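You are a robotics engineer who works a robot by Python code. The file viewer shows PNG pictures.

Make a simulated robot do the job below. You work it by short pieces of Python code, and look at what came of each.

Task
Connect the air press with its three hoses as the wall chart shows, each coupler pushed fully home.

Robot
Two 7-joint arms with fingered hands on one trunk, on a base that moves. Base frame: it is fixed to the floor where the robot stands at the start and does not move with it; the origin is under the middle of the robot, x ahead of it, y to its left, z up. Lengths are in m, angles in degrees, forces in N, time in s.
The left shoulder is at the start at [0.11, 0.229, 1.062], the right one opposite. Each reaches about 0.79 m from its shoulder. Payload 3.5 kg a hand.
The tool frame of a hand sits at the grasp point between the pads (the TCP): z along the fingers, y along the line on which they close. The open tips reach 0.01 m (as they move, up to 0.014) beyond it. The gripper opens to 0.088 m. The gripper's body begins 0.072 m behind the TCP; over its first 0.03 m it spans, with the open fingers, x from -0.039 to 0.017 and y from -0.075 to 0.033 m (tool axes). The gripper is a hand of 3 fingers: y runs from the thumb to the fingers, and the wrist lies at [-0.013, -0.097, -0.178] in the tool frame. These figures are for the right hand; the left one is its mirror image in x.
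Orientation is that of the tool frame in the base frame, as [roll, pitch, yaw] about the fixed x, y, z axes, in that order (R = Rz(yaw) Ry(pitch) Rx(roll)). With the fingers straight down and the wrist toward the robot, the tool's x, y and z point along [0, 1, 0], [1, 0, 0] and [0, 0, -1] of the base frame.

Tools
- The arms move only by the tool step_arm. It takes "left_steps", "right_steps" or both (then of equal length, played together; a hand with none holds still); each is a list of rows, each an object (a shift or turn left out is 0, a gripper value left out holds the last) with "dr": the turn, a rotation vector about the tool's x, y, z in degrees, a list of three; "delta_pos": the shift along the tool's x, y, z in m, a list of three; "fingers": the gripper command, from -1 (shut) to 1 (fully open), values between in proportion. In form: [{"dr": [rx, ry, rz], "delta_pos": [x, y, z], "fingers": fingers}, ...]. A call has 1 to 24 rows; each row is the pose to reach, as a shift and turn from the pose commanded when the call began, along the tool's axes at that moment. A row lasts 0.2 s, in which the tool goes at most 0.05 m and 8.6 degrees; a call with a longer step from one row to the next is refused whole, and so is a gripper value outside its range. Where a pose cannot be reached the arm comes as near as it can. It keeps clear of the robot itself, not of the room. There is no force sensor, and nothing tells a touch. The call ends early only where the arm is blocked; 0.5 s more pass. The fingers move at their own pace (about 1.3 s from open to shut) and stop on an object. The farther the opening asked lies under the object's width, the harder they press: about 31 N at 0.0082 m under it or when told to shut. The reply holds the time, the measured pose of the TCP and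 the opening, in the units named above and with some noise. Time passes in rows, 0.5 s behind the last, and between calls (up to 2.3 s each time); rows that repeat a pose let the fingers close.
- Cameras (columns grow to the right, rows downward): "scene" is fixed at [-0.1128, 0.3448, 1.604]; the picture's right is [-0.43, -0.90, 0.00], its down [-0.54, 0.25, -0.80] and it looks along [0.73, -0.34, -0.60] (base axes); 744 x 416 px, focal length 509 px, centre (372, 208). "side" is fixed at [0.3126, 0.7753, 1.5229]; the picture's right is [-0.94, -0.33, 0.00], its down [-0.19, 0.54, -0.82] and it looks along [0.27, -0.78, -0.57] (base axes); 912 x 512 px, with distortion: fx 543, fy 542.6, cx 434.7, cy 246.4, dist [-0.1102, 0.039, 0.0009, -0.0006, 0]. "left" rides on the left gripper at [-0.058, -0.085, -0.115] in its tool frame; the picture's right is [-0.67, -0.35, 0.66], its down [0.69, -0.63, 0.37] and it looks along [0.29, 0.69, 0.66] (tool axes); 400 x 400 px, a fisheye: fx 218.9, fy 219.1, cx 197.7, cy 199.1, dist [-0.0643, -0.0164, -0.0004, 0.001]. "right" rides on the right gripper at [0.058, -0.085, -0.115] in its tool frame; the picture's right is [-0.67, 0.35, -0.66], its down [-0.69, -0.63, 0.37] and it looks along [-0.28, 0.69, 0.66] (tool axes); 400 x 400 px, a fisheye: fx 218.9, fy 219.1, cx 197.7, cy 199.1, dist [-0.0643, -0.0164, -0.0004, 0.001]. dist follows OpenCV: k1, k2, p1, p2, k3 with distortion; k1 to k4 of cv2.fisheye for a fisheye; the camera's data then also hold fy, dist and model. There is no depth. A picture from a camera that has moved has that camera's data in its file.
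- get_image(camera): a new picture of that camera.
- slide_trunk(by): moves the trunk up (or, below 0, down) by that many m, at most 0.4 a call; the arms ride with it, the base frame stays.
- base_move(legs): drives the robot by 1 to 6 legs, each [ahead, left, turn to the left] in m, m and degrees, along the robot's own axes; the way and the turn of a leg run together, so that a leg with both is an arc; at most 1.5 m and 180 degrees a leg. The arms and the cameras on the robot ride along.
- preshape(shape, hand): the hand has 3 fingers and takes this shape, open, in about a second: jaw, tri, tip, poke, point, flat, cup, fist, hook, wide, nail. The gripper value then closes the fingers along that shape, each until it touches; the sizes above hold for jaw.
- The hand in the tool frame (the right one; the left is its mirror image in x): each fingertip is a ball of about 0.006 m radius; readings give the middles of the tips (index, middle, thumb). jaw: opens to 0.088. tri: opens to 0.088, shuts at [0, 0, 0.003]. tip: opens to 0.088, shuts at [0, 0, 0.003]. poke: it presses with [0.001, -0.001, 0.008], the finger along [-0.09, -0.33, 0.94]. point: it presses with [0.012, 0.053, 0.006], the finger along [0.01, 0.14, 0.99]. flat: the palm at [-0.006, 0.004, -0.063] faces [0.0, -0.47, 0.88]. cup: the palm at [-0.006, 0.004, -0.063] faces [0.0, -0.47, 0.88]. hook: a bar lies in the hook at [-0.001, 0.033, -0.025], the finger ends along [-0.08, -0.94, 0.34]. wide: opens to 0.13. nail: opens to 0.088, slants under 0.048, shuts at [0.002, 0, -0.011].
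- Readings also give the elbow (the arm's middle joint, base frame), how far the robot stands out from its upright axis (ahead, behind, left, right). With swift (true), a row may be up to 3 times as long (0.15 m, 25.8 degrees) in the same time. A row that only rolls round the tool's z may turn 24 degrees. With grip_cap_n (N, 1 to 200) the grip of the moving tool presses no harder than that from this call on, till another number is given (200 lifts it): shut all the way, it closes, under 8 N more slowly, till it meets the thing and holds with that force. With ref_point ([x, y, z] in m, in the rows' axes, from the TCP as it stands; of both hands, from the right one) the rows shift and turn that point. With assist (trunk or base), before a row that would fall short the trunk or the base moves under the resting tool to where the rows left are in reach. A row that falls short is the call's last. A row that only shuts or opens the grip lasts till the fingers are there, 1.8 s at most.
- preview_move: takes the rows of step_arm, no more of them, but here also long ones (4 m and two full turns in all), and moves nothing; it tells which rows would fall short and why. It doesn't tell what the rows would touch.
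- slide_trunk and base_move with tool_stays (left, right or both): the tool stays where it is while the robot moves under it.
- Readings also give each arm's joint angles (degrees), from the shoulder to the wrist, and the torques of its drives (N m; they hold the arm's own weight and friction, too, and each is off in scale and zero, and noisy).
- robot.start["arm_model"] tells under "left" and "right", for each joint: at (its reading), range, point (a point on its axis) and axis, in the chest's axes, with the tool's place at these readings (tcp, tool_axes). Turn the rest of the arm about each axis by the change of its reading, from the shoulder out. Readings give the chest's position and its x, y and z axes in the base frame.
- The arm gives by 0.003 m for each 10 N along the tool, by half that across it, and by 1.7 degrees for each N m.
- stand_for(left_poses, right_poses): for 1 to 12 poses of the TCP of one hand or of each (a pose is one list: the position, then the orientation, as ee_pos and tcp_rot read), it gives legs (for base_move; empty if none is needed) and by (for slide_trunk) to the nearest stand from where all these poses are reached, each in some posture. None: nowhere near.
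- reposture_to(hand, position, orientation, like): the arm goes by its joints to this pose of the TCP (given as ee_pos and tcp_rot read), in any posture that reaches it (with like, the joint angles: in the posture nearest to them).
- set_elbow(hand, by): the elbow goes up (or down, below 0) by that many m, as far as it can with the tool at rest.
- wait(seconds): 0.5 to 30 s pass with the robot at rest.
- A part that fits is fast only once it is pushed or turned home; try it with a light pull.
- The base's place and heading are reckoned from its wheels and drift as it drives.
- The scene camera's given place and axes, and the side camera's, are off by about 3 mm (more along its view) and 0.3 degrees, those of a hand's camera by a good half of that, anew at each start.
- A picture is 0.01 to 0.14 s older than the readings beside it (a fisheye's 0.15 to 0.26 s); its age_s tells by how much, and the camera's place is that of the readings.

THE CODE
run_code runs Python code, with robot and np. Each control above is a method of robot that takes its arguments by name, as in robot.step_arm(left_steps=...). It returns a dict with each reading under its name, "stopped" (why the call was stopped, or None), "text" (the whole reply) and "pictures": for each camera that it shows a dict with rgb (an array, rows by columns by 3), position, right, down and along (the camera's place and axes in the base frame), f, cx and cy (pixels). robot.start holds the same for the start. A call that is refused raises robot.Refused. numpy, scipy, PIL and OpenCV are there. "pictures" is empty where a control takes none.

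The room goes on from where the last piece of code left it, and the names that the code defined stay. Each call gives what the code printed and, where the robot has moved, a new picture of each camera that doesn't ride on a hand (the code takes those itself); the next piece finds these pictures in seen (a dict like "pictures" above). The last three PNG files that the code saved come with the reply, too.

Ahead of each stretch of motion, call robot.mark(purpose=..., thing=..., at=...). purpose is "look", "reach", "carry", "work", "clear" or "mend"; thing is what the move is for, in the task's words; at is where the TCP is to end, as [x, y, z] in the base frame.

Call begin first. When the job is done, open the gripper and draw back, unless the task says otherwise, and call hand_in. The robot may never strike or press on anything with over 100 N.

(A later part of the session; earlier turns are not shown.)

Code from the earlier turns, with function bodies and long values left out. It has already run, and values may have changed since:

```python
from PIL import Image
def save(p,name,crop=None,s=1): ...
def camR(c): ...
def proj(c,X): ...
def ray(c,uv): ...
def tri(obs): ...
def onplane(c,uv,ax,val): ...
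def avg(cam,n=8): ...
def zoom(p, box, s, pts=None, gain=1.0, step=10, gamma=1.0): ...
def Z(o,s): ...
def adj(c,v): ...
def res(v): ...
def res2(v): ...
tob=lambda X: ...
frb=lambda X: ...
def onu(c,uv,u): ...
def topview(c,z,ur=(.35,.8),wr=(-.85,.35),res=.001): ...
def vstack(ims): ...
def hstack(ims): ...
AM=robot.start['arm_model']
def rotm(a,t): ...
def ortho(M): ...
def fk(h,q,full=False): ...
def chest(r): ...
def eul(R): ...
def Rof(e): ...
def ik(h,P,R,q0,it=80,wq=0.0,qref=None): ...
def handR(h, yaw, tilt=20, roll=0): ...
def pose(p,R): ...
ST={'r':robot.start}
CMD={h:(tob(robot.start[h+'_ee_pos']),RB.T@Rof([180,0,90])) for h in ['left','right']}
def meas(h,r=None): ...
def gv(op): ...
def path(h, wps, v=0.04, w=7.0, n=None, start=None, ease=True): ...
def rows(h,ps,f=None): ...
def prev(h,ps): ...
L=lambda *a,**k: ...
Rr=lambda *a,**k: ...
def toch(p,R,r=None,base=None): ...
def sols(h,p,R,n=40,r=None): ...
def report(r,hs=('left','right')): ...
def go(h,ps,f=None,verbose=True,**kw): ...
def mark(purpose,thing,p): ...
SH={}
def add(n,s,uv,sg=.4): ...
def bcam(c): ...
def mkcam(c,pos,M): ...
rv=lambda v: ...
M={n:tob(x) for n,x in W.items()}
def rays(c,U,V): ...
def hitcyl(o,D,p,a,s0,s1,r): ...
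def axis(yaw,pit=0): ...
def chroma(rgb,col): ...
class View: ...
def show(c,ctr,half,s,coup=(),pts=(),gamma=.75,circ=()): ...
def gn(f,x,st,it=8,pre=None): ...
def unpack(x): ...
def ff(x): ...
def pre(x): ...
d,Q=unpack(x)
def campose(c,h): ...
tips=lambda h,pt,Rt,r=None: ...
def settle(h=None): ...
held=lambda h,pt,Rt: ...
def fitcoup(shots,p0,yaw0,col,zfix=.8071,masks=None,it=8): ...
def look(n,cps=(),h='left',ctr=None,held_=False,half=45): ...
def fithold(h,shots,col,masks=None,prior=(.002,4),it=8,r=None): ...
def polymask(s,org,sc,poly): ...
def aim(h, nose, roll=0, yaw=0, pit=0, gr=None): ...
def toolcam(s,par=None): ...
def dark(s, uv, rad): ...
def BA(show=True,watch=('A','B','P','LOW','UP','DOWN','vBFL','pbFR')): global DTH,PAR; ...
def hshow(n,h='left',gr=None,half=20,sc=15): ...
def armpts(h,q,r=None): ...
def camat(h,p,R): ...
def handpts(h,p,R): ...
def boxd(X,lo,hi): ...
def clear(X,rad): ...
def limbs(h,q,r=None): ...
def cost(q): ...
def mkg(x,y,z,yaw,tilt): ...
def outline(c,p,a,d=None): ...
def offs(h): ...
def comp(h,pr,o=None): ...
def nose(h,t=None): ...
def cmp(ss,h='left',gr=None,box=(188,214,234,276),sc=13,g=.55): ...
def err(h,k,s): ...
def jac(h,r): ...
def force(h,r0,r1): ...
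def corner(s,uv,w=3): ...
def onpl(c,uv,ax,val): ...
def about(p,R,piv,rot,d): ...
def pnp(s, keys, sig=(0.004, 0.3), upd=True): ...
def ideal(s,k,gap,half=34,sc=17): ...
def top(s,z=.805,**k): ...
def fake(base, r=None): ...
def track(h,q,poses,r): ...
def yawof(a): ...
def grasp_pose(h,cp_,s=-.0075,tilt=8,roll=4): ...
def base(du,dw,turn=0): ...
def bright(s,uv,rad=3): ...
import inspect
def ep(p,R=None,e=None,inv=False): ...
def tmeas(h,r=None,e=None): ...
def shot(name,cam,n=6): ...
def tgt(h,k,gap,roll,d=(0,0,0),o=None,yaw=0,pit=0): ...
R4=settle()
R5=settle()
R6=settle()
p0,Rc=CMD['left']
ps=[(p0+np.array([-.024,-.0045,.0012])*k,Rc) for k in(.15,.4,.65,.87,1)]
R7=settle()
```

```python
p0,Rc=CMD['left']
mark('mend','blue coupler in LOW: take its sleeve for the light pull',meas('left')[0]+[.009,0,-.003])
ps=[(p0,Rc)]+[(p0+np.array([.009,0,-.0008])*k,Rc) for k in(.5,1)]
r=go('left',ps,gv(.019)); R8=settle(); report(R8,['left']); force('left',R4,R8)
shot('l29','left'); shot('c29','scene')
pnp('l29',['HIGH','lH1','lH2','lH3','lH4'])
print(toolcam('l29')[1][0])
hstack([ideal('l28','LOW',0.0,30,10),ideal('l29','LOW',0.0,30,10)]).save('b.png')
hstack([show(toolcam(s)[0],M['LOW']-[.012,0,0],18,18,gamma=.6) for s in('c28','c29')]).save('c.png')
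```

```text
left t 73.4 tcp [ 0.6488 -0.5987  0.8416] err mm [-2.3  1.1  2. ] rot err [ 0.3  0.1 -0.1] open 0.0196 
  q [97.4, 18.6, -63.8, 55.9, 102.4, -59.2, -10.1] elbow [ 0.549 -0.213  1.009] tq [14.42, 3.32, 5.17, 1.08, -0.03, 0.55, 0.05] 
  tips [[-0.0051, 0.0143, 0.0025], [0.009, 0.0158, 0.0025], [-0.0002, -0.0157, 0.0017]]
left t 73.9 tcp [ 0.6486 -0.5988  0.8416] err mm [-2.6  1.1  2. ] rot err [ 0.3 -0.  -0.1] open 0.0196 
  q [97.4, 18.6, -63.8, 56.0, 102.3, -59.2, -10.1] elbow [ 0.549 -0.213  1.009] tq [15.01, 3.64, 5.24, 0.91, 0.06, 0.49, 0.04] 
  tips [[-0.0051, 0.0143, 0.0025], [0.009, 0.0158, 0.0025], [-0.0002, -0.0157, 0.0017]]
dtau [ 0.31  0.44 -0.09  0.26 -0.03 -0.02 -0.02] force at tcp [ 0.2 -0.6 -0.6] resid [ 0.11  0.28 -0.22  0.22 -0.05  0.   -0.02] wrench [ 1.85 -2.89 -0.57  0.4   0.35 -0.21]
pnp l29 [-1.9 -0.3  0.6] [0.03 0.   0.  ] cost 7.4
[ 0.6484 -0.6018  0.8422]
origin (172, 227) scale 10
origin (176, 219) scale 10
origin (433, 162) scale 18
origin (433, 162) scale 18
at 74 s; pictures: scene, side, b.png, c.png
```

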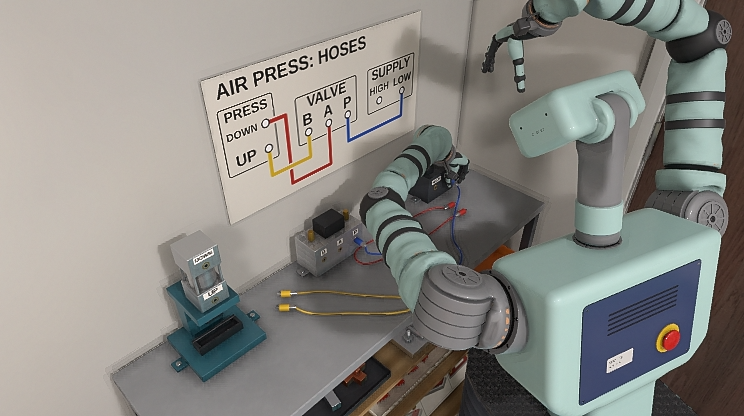

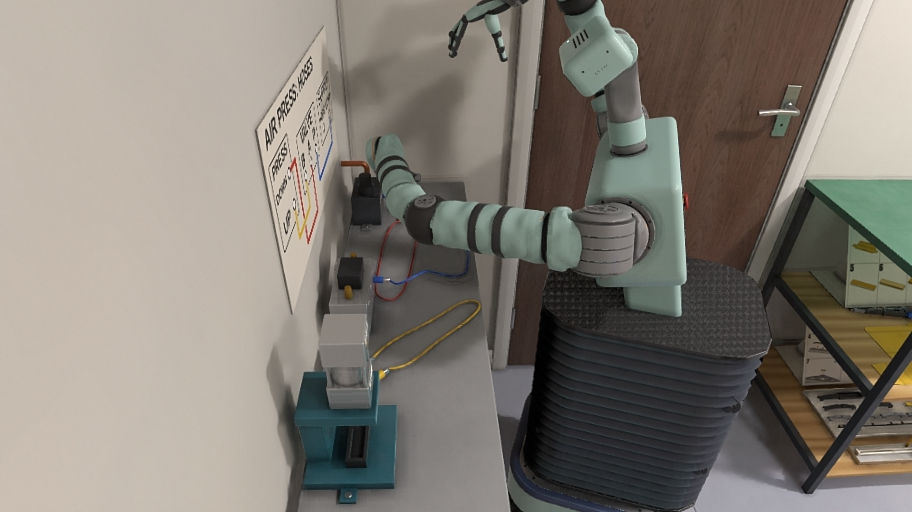

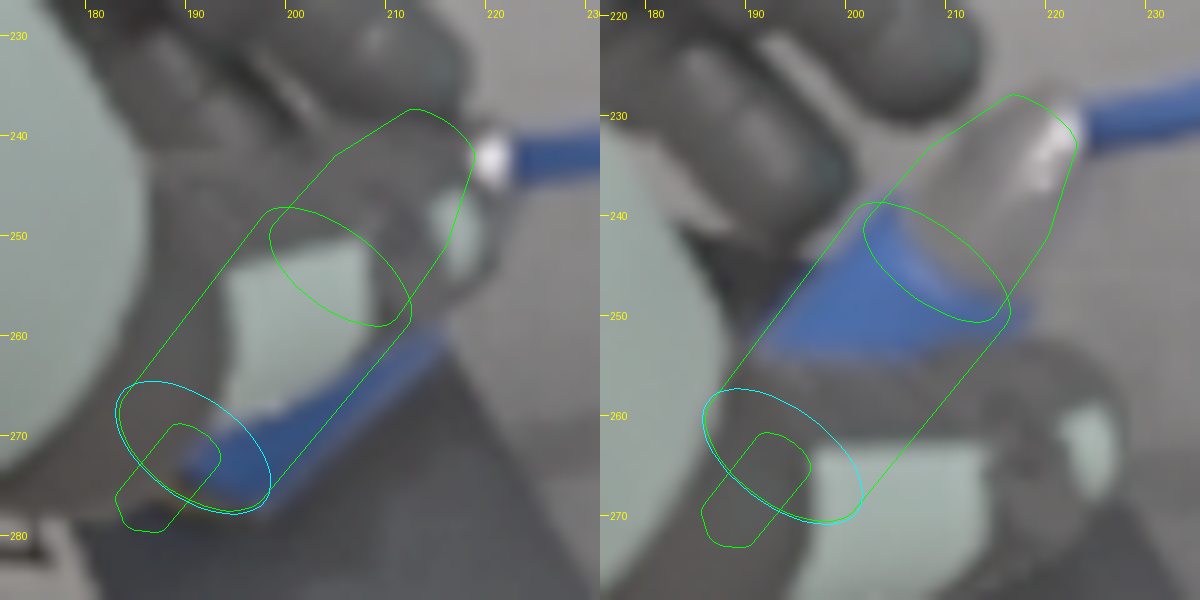

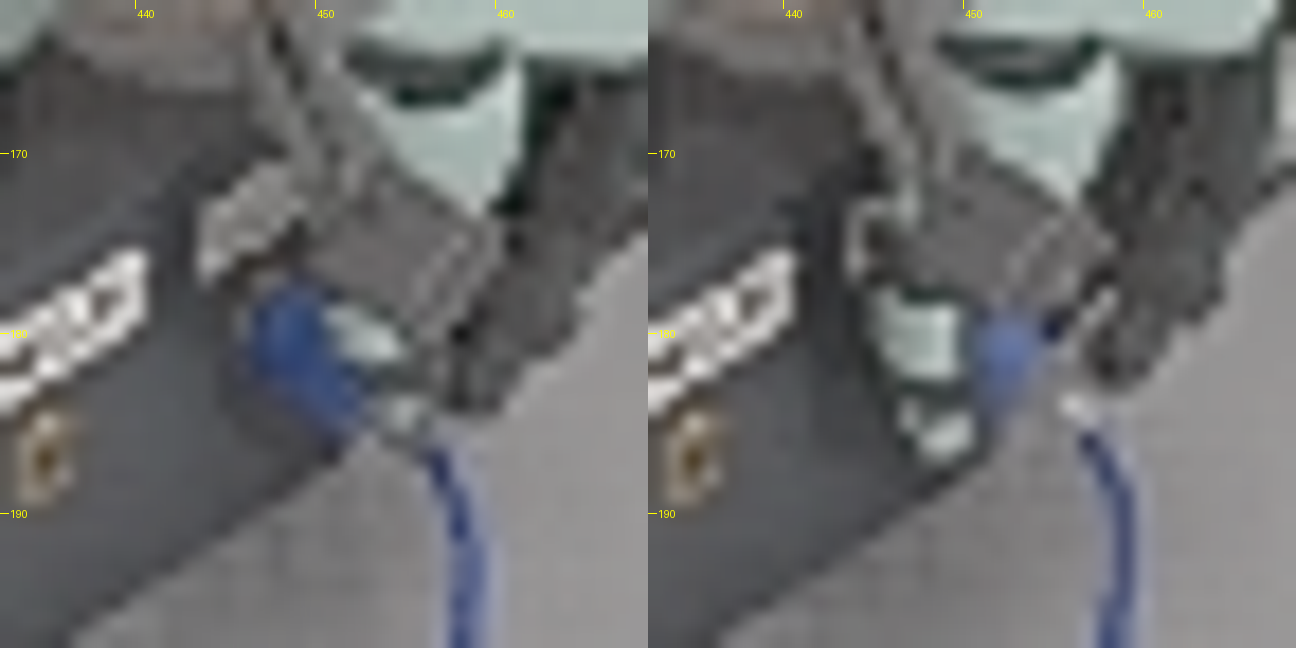

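```python
p0,Rc=CMD['left']
mark('work','light pull on the blue coupler in LOW',meas('left')[0]+[-.003,0,0])
g0=p0+[0,0,-.0008]
ps=[(g0,Rc)]*3+[(g0+np.array([-.007,-.0012,0])*k,Rc) for k in(.3,.7,1)]
r=go('left',ps,-1,grip_cap_n=18); R9=settle(); print((meas('left',R9)[0]-meas('left',R8)[0])*1000); force('left',R8,R9)
shot('l30','left'); shot('c30','scene')
pnp('l30',['HIGH','lH1','lH2','lH3','lH4'])
print(toolcam('l30')[1][0])
hstack([ideal('l29','LOW',0.0,30,10),ideal('l30','LOW',0.0,30,10)]).save('b.png')
hstack([show(toolcam(s)[0],M['LOW']-[.012,0,0],18,18,gamma=.6) for s in('c29','c30')]).save('c.png')
```

```text
left t 76.3 tcp [ 0.6441 -0.5999  0.8405] err mm [-0.   1.2  1.7] rot err [ 0.3 -0.2  0.1] open 0.0073 
  q [97.4, 18.9, -64.3, 57.4, 101.2, -58.8, -8.4] elbow [ 0.55  -0.211  1.005] tq [14.94, -2.19, 5.06, 3.92, 1.52, 0.92, 0.36] 
  tips [[-0.0008, 0.0076, 0.0034], [0.0089, 0.0095, 0.0028], [0.0019, -0.0107, 0.0024]]
[-4.6027 -1.1469 -1.1   ]
dtau [-0.33 -5.25  0.13  3.01  1.53  0.41  0.28] force at tcp [8.3 1.9 0.5] resid [-0.2   0.06  0.1  -0.17  0.07  0.01  0.01] wrench [ 7.26  2.49  0.6  -0.09 -0.24  0.17]
pnp l30 [0.2 0.2 0.6] [0.03 0.01 0.  ] cost 4.6
[ 0.6459 -0.6024  0.8411]
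origin (176, 219) scale 10
origin (173, 222) scale 10
origin (433, 162) scale 18
origin (433, 162) scale 18
at 77 s; pictures: scene, side, b.png, c.png
```

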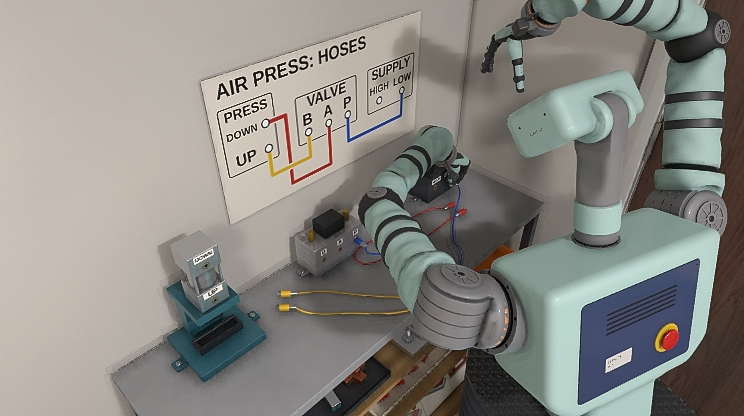

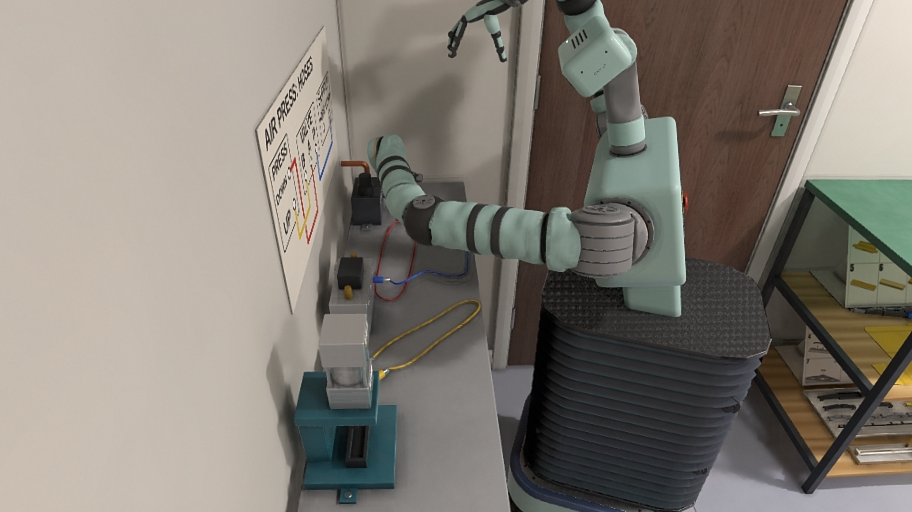

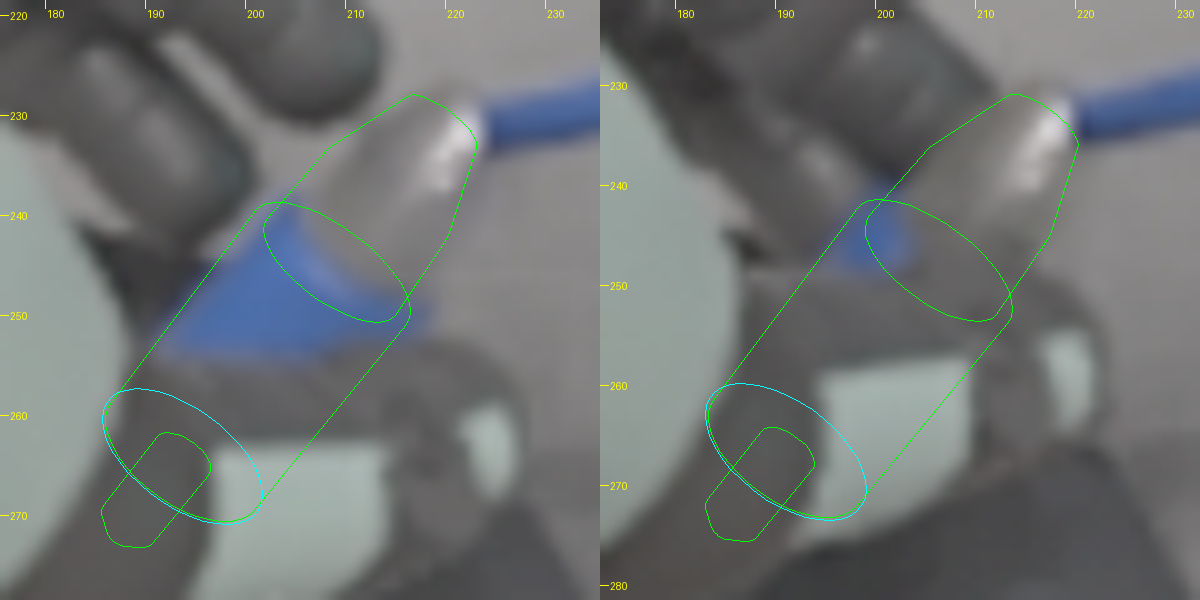

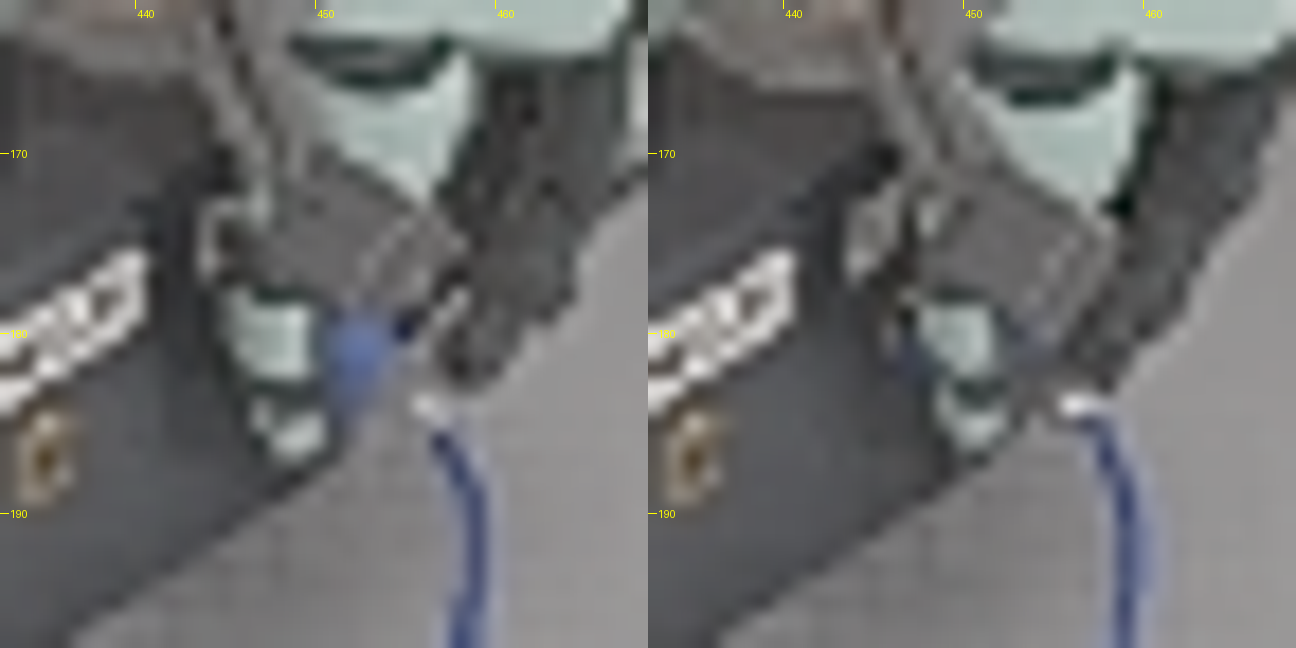

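```python
print(AM['left']['range'],AM['right']['range'])
GL=mkg(8,-1.5,6.5,-7,9)
def mir(g): return g[0]*[-1,1,1],g[1]*[-1,1,1]
GRr=mir(GL)
Q['R1']=(np.array([.616,-.552,.808]),axis(-90)); Q['R2']=(np.array([.578,-.549,.808]),axis(-90))
up=lambda pr,d:(pr[0]+np.array(d),pr[1])
qL=ST['r']['left_joint angles']; qR=ST['r']['right_joint angles']
for b in[(.088,-.254,0),(.12,-.10,20.7),(.12,-.16,10),(.10,-.12,0)]:
    rf=fake(b); print('BASE',b)
    p,R,_=armpts('left',qL,rf)
    g1=grasp_pose('left',Q['Y1']); g2=grasp_pose('left',Q['Y2'])
    print(' left'); track('left',qL,[(p+[-.04,0,.1],R),up(g1,[0,0,.1]),g1,aim('left',M['B']+[.009,0,0],-4,gr=GL),up(g2,[0,0,.08]),g2,aim('left',M['UP']+[-.05,0,0],-35,gr=GL),aim('left',M['UP']+[.009,0,0],-35,gr=GL)],rf)
    g1=grasp_pose('right',Q['R2']); g2=grasp_pose('right',Q['R1'])
    print(' right'); track('right',qR,[up(g1,[0,0,.1]),g1,aim('right',M['A']+[-.05,0,0.02],4,gr=GRr),aim('right',M['A']+[.009,0,0],4,gr=GRr),up(g2,[0,0,.1]),g2,aim('right',M['DOWN']+[-.08,-.1,0],10,gr=GRr),aim('right',M['DOWN']+[.009,0,0],20,gr=GRr)],rf)
```

```text
[[-66.0, 170.0], [-23.0, 147.0], [-147.0, 147.0], [2.0, 144.0], [-164.0, 164.0], [-164.0, 164.0], [-172.0, 172.0]] [[-66.0, 170.0], [-23.0, 147.0], [-147.0, 147.0], [2.0, 144.0], [-164.0, 164.0], [-164.0, 164.0], [-172.0, 172.0]]
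BASE (0.088, -0.254, 0)
 left
   [107.  24. -64.  68. 105. -67.   7.] err 0.000 elbow [ 0.56 -0.21  1.07] clear arm 0.089
   [ 79. 121. -70. 127.  99. -39.  24.] err 0.000 elbow [0.37 0.19 1.16] clear arm 0.043
   [ 70. 113. -80. 127.  62. -27.  45.] err 0.000 elbow [0.41 0.19 1.13] clear arm 0.037
   [ 79. 100. -74. 115. 140. -47. -51.] err 0.000 elbow [0.47 0.16 1.1 ] clear arm 0.030
   [ 70. 128. -71. 132.  98. -28.  16.] err 0.000 elbow [0.34 0.19 1.18] clear arm 0.041
   [ 67. 120. -82. 131.  58. -20.  43.] err 0.000 elbow [0.38 0.19 1.15] clear arm 0.022
   [ 31. 131. -78.  88. -14. 122. -11.] err 0.000 elbow [0.37 0.16 1.2 ] clear arm 0.069
   [ 31. 122. -67.  74. -16. 121.   1.] err 0.000 elbow [0.39 0.18 1.17] clear arm 0.042
 right
   [ 118.   63.  -93.  118. -140.   74. -131.] err 0.000 elbow [ 0.29 -0.74  1.15] clear arm -0.038
   [ 106.   57.  -98.  117. -156.   70. -120.] err 0.000 elbow [ 0.31 -0.74  1.09] clear arm -0.037
   [ 150.   -3. -142.   70. -114.  -51. -101.] err 0.000 elbow [ 0.37 -0.41  1.19] clear arm 0.068
   [ 136.   -9. -147.   43. -121.  -62.  -86.] err 0.000 elbow [ 0.4  -0.41  1.12] clear arm 0.012
   [ 149.   45. -136.  108. -118.   35. -106.] err 0.000 elbow [ 0.31 -0.64  1.26] clear arm 0.069
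   [ 133.   41. -134.  106. -144.   40.  -88.] err 0.000 elbow [ 0.35 -0.65  1.19] clear arm 0.057
   [ 153.  -23. -106.   18. -157.  -68.  -41.] err 0.000 elbow [ 0.33 -0.31  1.14] clear arm 0.152
   [ 146.  -23.  -99.   23. -164.  -44.  -57.] err 0.096 elbow [ 0.34 -0.32  1.13] clear arm 0.124
BASE (0.12, -0.1, 20.7)
 left
   [106.  27. -64.  72. 105. -67.   7.] err 0.000 elbow [0.54 0.13 1.06] clear arm 0.011
   [103.  58. -74. 115.  83. -72.  65.] err 0.000 elbow [0.5  0.28 1.09] clear arm 0.025
   [ 91.  54. -78. 114.  65. -66.  68.] err 0.000 elbow [0.51 0.28 1.03] clear arm 0.019
   [ 97.  41. -75.  93. 114. -55. -18.] err 0.000 elbow [0.53 0.21 1.04] clear arm -0.009
   [107.  65. -84. 124.  78. -64.  69.] err 0.000 elbow [0.48 0.31 1.11] clear arm 0.041
   [ 96.  61. -87. 122.  61. -61.  73.] err 0.000 elbow [0.49 0.3  1.06] clear arm 0.022
   [ 28.  78.  -1. 114. 164. -73. -54.] err 0.000 elbow [0.31 0.43 0.97] clear arm 0.069
   [ 44.  73. -13. 101. 163. -79. -53.] err 0.000 elbow [0.36 0.41 0.97] clear arm 0.042
 right
   [ 124.  126. -112.  129. -127.   60. -161.] err 0.000 elbow [ 0.2  -0.63  1.11] clear arm 0.080
   [ 120.  118. -130.  127. -149.   42. -134.] err 0.000 elbow [ 0.24 -0.63  1.12] clear arm 0.077
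   [ 145.   60. -144.  118. -164.  -25. -104.] err 0.000 elbow [ 0.45 -0.46  1.24] clear arm 0.068
   [ 136.   55. -140.  103. -161.  -33. -103.] err 0.000 elbow [ 0.48 -0.44  1.21] clear arm 0.012
   [ 156.  122. -141.  120. -131.   64. -164.] err 0.000 elbow [ 0.24 -0.63  1.09] clear arm 0.076
   [ 136.  110. -147.  119. -146.   39. -130.] err 0.000 elbow [ 0.28 -0.62  1.13] clear arm 0.076
   [ 139.   57.  -91.  117.  -94.   32. -172.] err 0.116 elbow [ 0.46 -0.44  1.24] clear arm 0.173
   [ 133.   44.  -92.   92.  -96.   20. -172.] err 0.174 elbow [ 0.5  -0.38  1.21] clear arm 0.075
BASE (0.12, -0.16, 10)
 left
   [107.  25. -64.  70. 105. -67.   7.] err 0.000 elbow [ 0.58 -0.02  1.07] clear arm 0.040
   [ 92.  88. -68. 129.  85. -66.  59.] err 0.000 elbow [0.48 0.27 1.1 ] clear arm 0.033
   [ 79.  82. -73. 128.  62. -58.  65.] err 0.000 elbow [0.49 0.27 1.05] clear arm 0.023
   [ 90.  70. -75. 112. 115. -49. -20.] err 0.000 elbow [0.54 0.21 1.06] clear arm -0.011
   [ 95.  95. -78. 136.  78. -58.  59.] err 0.000 elbow [0.45 0.29 1.12] clear arm 0.041
   [ 84.  90. -82. 135.  57. -53.  68.] err 0.000 elbow [0.46 0.29 1.08] clear arm 0.022
   [ 170.  147. -143.  113.  164.  -90.  -51.] err 0.031 elbow [0.29 0.33 0.97] clear arm 0.049
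   [ 170.  142. -147.  109.  164.  -83.  -60.] err 0.043 elbow [0.3  0.34 0.99] clear arm 0.039
 right
   [ 115.   98.  -98.  130. -135.   64. -141.] err 0.000 elbow [ 0.24 -0.69  1.14] clear arm 0.010
   [ 101.   91. -103.  129. -156.   57. -122.] err 0.000 elbow [ 0.28 -0.7   1.11] clear arm 0.009
   [ 151.   25. -146.  103. -116.  -38. -126.] err 0.000 elbow [ 0.42 -0.4   1.26] clear arm 0.068
   [ 143.   21. -147.   87. -122.  -45. -116.] err 0.000 elbow [ 0.45 -0.39  1.21] clear arm 0.012
   [ 153.   81. -147.  120. -128.   41. -124.] err 0.000 elbow [ 0.28 -0.64  1.22] clear arm 0.060
   [ 131.   77. -139.  119. -155.   41. -101.] err 0.000 elbow [ 0.33 -0.65  1.17] clear arm 0.054
   [ 170.   13. -125.   86. -127.  -39.  -80.] err 0.000 elbow [ 0.35 -0.3   1.3 ] clear arm 0.152
   [ 151.   -9. -128.   37. -127.  -53.  -66.] err 0.000 elbow [ 0.41 -0.23  1.18] clear arm 0.050
BASE (0.1, -0.12, 0)
 left
   [107.  24. -64.  68. 105. -67.   7.] err 0.000 elbow [ 0.57 -0.07  1.07] clear arm 0.094
   [ 90.  97. -70. 132.  84. -65.  64.] err 0.000 elbow [0.49 0.28 1.12] clear arm 0.030
   [ 77.  91. -75. 131.  59. -57.  73.] err 0.000 elbow [0.51 0.27 1.07] clear arm 0.018
   [ 90.  79. -77. 114. 113. -44. -18.] err 0.000 elbow [0.55 0.22 1.08] clear arm -0.019
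   [ 94. 104. -79. 139.  76. -58.  65.] err 0.000 elbow [0.46 0.3  1.13] clear arm 0.041
   [ 83.  98. -85. 138.  53. -53.  76.] err 0.000 elbow [0.49 0.29 1.1 ] clear arm 0.022
   [ 34. 140. -68. 117.   6.  89.   6.] err 0.000 elbow [0.35 0.28 1.24] clear arm 0.069
   [ 31. 131. -57. 104.   4.  87.  16.] err 0.000 elbow [0.39 0.29 1.21] clear arm 0.042
 right
   [ 111.   81.  -92.  113. -128.   59. -149.] err 0.000 elbow [ 0.22 -0.66  1.13] clear arm 0.048
   [  99.   76.  -95.  112. -144.   51. -135.] err 0.000 elbow [ 0.24 -0.66  1.09] clear arm 0.045
   [ 147.   17. -144.   87. -123.  -50. -114.] err 0.000 elbow [ 0.38 -0.38  1.23] clear arm 0.068
   [ 138.   10. -146.   66. -124.  -59. -104.] err 0.000 elbow [ 0.41 -0.36  1.17] clear arm 0.012
   [ 148.   59. -147.  103. -105.   22. -129.] err 0.000 elbow [ 0.27 -0.57  1.25] clear arm 0.104
   [ 129.   59. -137.  102. -141.   27. -104.] err 0.000 elbow [ 0.31 -0.59  1.18] clear arm 0.076
   [ 167.    7. -124.   76. -125.  -50.  -80.] err 0.000 elbow [ 0.32 -0.28  1.28] clear arm 0.152
   [ 140.  -23. -137.    2. -122.  -75.  -50.] err 0.018 elbow [ 0.38 -0.21  1.1 ] clear arm 0.077
at 77 s; pictures: none, as the robot has not moved
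```

```python
def asif(b,pr):
    # pose that, from the present stand, equals pose pr as seen from stand b
    x,y,hd=ST['r']['robot x, y, heading']; b0=tob([x,y,0]); Rz=rv([0,0,np.radians(hd-b[2])])
    return b0+Rz@(pr[0]-np.array([b[0],b[1],0])),Rz@pr[1]
def seqL(roll=-35):
    g1=grasp_pose('left',Q['Y1']); g2=grasp_pose('left',Q['Y2'])
    return [up(g1,[0,0,.1]),g1,aim('left',M['B']+[-.04,0,0.02],-4,gr=GL),aim('left',M['B']+[.015,0,0],-4,gr=GL),up(g2,[0,0,.08]),g2,aim('left',M['UP']+[-.07,-.03,0],roll/2,gr=GL),aim('left',M['UP']+[-.03,0,0],roll,gr=GL),aim('left',M['UP']+[.015,0,0],roll,gr=GL)]
def seqR(roll=25):
    g1=grasp_pose('right',Q['R2']); g2=grasp_pose('right',Q['R1'])
    return [up(g1,[0,0,.1]),g1,aim('right',M['A']+[-.05,0,0.02],4,gr=GRr),aim('right',M['A']+[.015,0,0],4,gr=GRr),up(g2,[0,0,.1]),g2,aim('right',M['DOWN']+[-.1,-.2,-.05],10,gr=GRr),aim('right',M['DOWN']+[-.04,0,0.0],roll,gr=GRr),aim('right',M['DOWN']+[.015,0,0],roll,gr=GRr)]
for b in[(.088,-.254,0),(.12,-.10,20.7),(.10,-.18,15)]:
    print('BASE',b)
    p,R=CMD['left']
    for h,sq in(('left',[(p+[-.04,0,.1],R)]+[asif(b,x) for x in seqL()]),('right',[asif(b,x) for x in seqR()])):
        try:
            r=prev(h,sq); 
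        except robot.Refused as e: print('refused',e)
print({k:v for k,v in r.items() if k!='text'})
```

```text
BASE (0.088, -0.254, 0)
every row is in reach
left fingertips at the last pose, as now bent (base frame): [[0.543, 0.324, 0.954], [0.553, 0.327, 0.956], [0.542, 0.341, 0.944]]
right hand would fall short: row 1, 2, 3, 4, 5, 6, 7, 8, 9 (row 1: the arm would meet the other arm; short by 0.116 m and 7.0 degrees; no clear posture reaches the last pose from here; it does with the base 0.0 m ahead and 0.2 to the left; with assist the robot looks for a place from which the rows are in reach)
right fingertips at the last pose, as now bent (base frame): [[0.519, 0.367, 1.048], [0.531, 0.374, 1.05], [0.566, 0.289, 1.01]]
BASE (0.12, -0.1, 20.7)
every row is in reach
left fingertips at the last pose, as now bent (base frame): [[0.675, 0.004, 0.952], [0.684, 0.003, 0.955], [0.68, 0.02, 0.943]]
right hand would fall short: row 3, 4, 5, 7, 8, 9 (row 3: joint 3, 7 at its end (1 is at the shoulder); short by 0.169 m and 48.0 degrees; the last pose is in reach with the trunk moved by -0.05 m; with assist the robot looks for a place from which the rows are in reach)
right fingertips at the last pose, as now bent (base frame): [[0.667, 0.053, 1.048], [0.681, 0.055, 1.05], [0.684, -0.037, 1.01]]
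BASE (0.1, -0.18, 15)
left hand would fall short: row 9 (row 9: joint 5 at its end (1 is at the shoulder); short by 0.01 m and 3.0 degrees; another posture of the arm reaches the last pose; with assist the robot looks for a place from which the rows are in reach)
left fingertips at the last pose, as now bent (base frame): [[0.663, 0.134, 0.953], [0.673, 0.134, 0.955], [0.667, 0.151, 0.944]]
right hand would fall short: row 4, 5, 7, 8, 9 (row 4: the arm would meet the other arm; short by 0.037 m and 0.0 degrees; no clear posture reaches the last pose from here; it does with the base 0.1 m ahead and 0.0 to the left; it does with the tool turned by [3.0, -13.0, -6.0] degrees about the base axes; with assist the robot looks for a place from which the rows are in reach)
right fingertips at the last pose, as now bent (base frame): [[0.651, 0.183, 1.048], [0.664, 0.186, 1.05], [0.676, 0.095, 1.01]]
{'stopped': None, 'right hand would fall short': 'row 4, 5, 7, 8, 9 (row 4: the arm would meet the other arm; short by 0.037 m and 0.0 degrees; no clear posture reaches the last pose from here; it does with the base 0.1 m ahead and 0.0 to the left; it does with the tool turned by [3.0, -13.0, -6.0] degrees about the base axes; with assist the robot looks for a place from which the rows are in reach)', 'right fingertips at the last pose, as now bent (base frame)': [[0.651, 0.183, 1.048], [0.664, 0.186, 1.05], [0.676, 0.095, 1.01]], 'pictures': {}}
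at 77 s; pictures: scene, side
```

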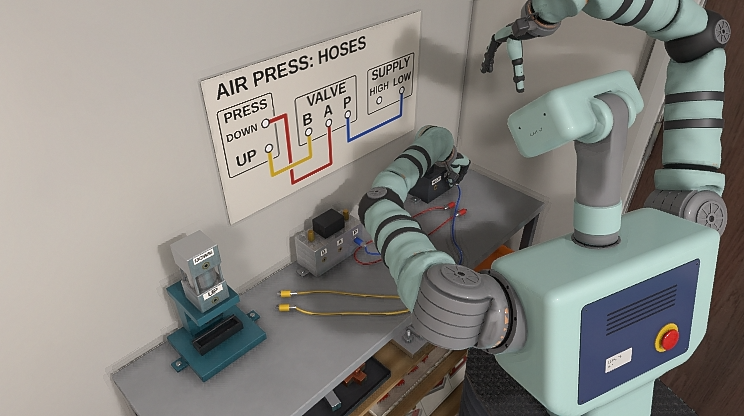

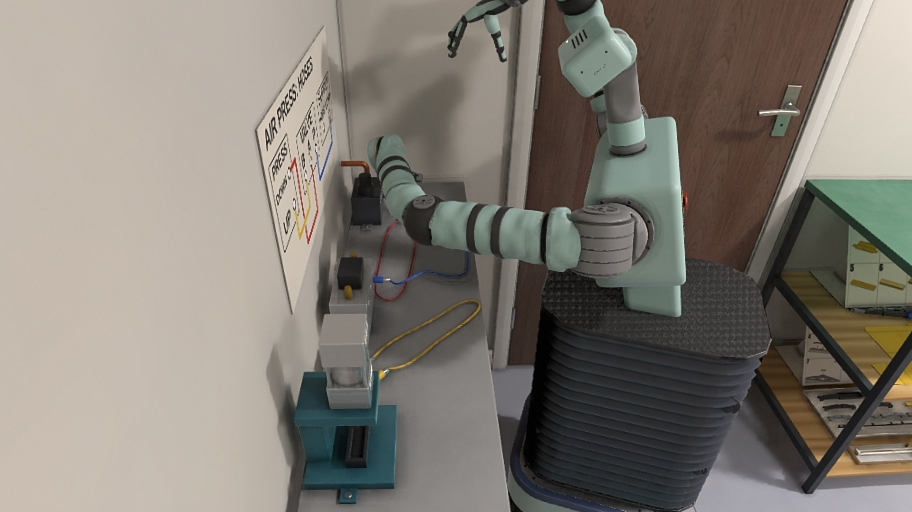

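```python
shot('s30','side'); 
hstack([show(toolcam(s)[0],[.66,-.04,.808],30,11,[Q['Y1'],Q['Y2']]) for s in('s30','c30')]).save('a.png')
hstack([show(toolcam(s)[0],[.597,-.55,.808],25,13,[Q['R1'],Q['R2']]) for s in('l20','c30')]).save('b.png')
save(SH['l30'],'c.png',s=2)
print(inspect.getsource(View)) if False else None
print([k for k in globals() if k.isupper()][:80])
```

```text
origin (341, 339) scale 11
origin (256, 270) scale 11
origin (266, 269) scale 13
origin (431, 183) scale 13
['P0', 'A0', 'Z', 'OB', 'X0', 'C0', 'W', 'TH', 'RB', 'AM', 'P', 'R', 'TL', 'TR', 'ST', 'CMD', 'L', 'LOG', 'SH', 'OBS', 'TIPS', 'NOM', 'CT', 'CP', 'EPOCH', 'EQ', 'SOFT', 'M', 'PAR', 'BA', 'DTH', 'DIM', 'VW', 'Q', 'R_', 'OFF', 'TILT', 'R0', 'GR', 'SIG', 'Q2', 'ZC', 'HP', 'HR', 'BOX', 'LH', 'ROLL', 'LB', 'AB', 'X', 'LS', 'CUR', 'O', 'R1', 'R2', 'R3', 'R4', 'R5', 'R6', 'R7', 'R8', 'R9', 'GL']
at 77 s; pictures: a.png, b.png, c.png
```

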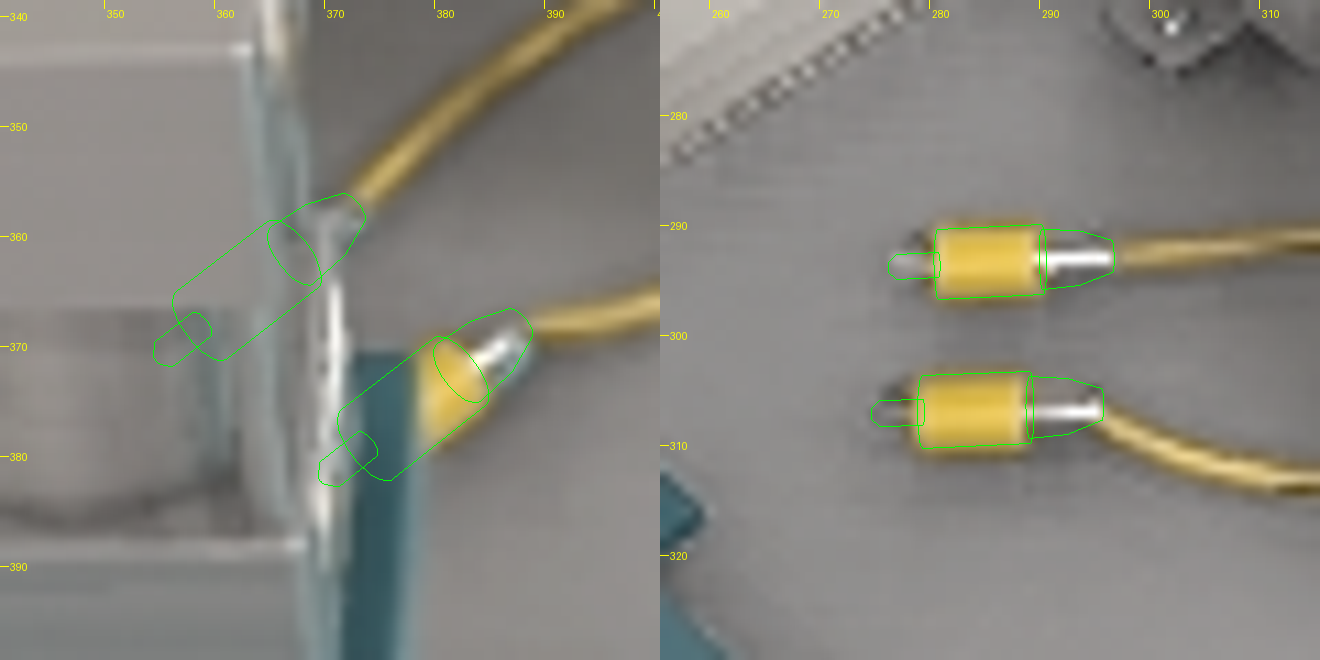

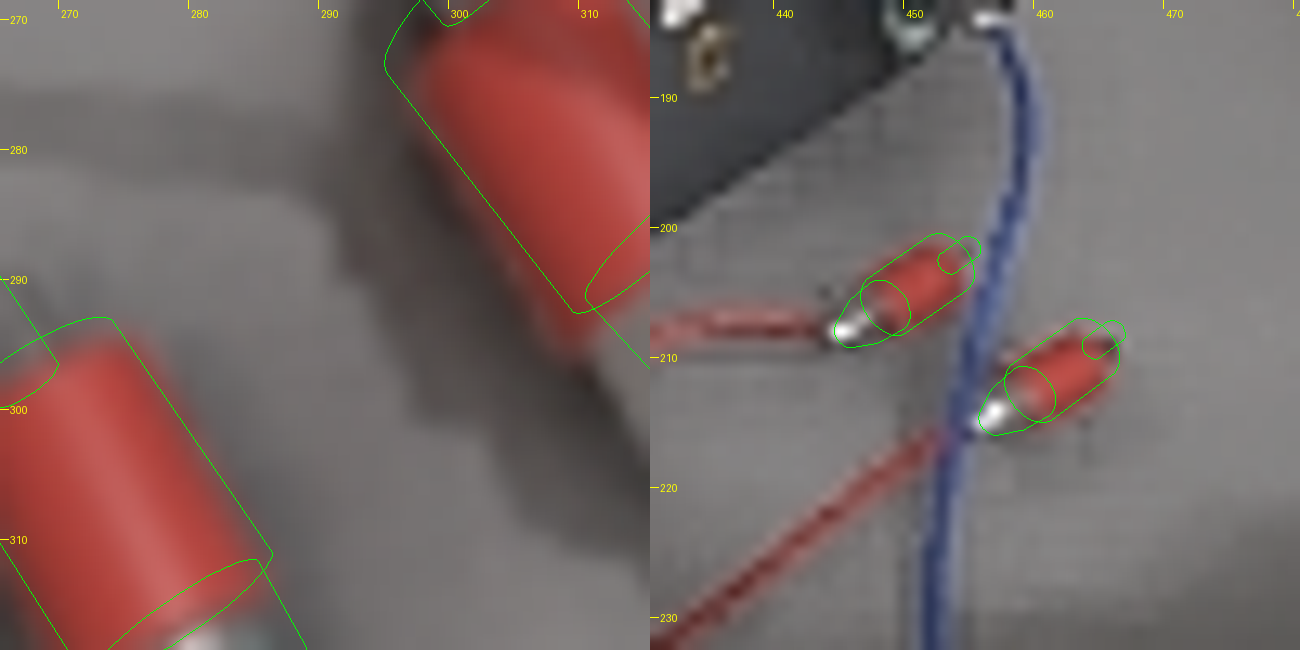

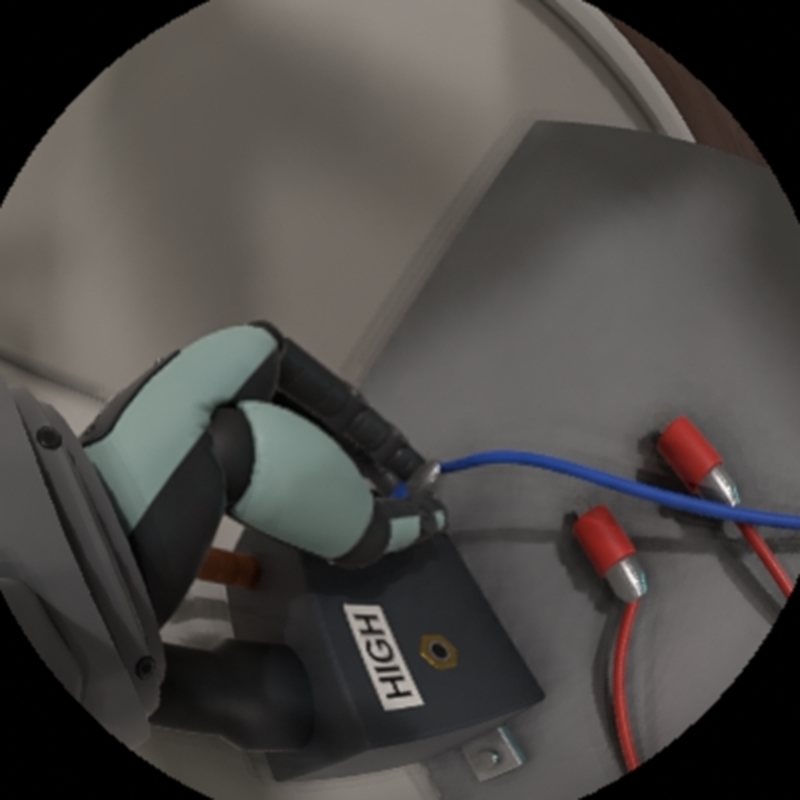

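```python
import inspect
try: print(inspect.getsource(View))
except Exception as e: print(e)
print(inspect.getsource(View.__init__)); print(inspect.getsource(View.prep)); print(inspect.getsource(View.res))
for s in('l20','l21','l25','l30'): save(SH[s],s+'.png',s=2)
hstack([Image.fromarray(SH[s]['rgb']).resize((800,800),Image.LANCZOS) for s in('l20','l30')]).save('a.png')
hstack([zoom(SH['c30'],(340,160,500,290),5,gamma=.8),zoom(SH['s30'],(350,170,490,310),5,gamma=.8)]).save('b.png')
```

```text
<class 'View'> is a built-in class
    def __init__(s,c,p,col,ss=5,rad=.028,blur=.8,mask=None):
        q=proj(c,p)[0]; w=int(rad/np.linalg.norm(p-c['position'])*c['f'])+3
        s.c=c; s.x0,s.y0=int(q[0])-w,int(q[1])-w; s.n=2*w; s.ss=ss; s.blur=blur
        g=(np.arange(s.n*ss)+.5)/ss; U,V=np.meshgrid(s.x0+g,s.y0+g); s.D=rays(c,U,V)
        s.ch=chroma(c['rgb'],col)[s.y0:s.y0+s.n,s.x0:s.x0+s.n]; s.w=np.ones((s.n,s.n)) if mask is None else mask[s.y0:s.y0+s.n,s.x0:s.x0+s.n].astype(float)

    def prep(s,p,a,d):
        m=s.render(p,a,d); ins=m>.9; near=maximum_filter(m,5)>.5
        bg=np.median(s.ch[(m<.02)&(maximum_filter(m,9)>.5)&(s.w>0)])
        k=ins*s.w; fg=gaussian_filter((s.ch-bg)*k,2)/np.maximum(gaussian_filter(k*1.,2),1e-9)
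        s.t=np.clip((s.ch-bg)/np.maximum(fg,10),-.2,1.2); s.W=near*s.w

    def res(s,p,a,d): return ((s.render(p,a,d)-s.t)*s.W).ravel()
at 77 s; pictures: l30.png, a.png, b.png
```

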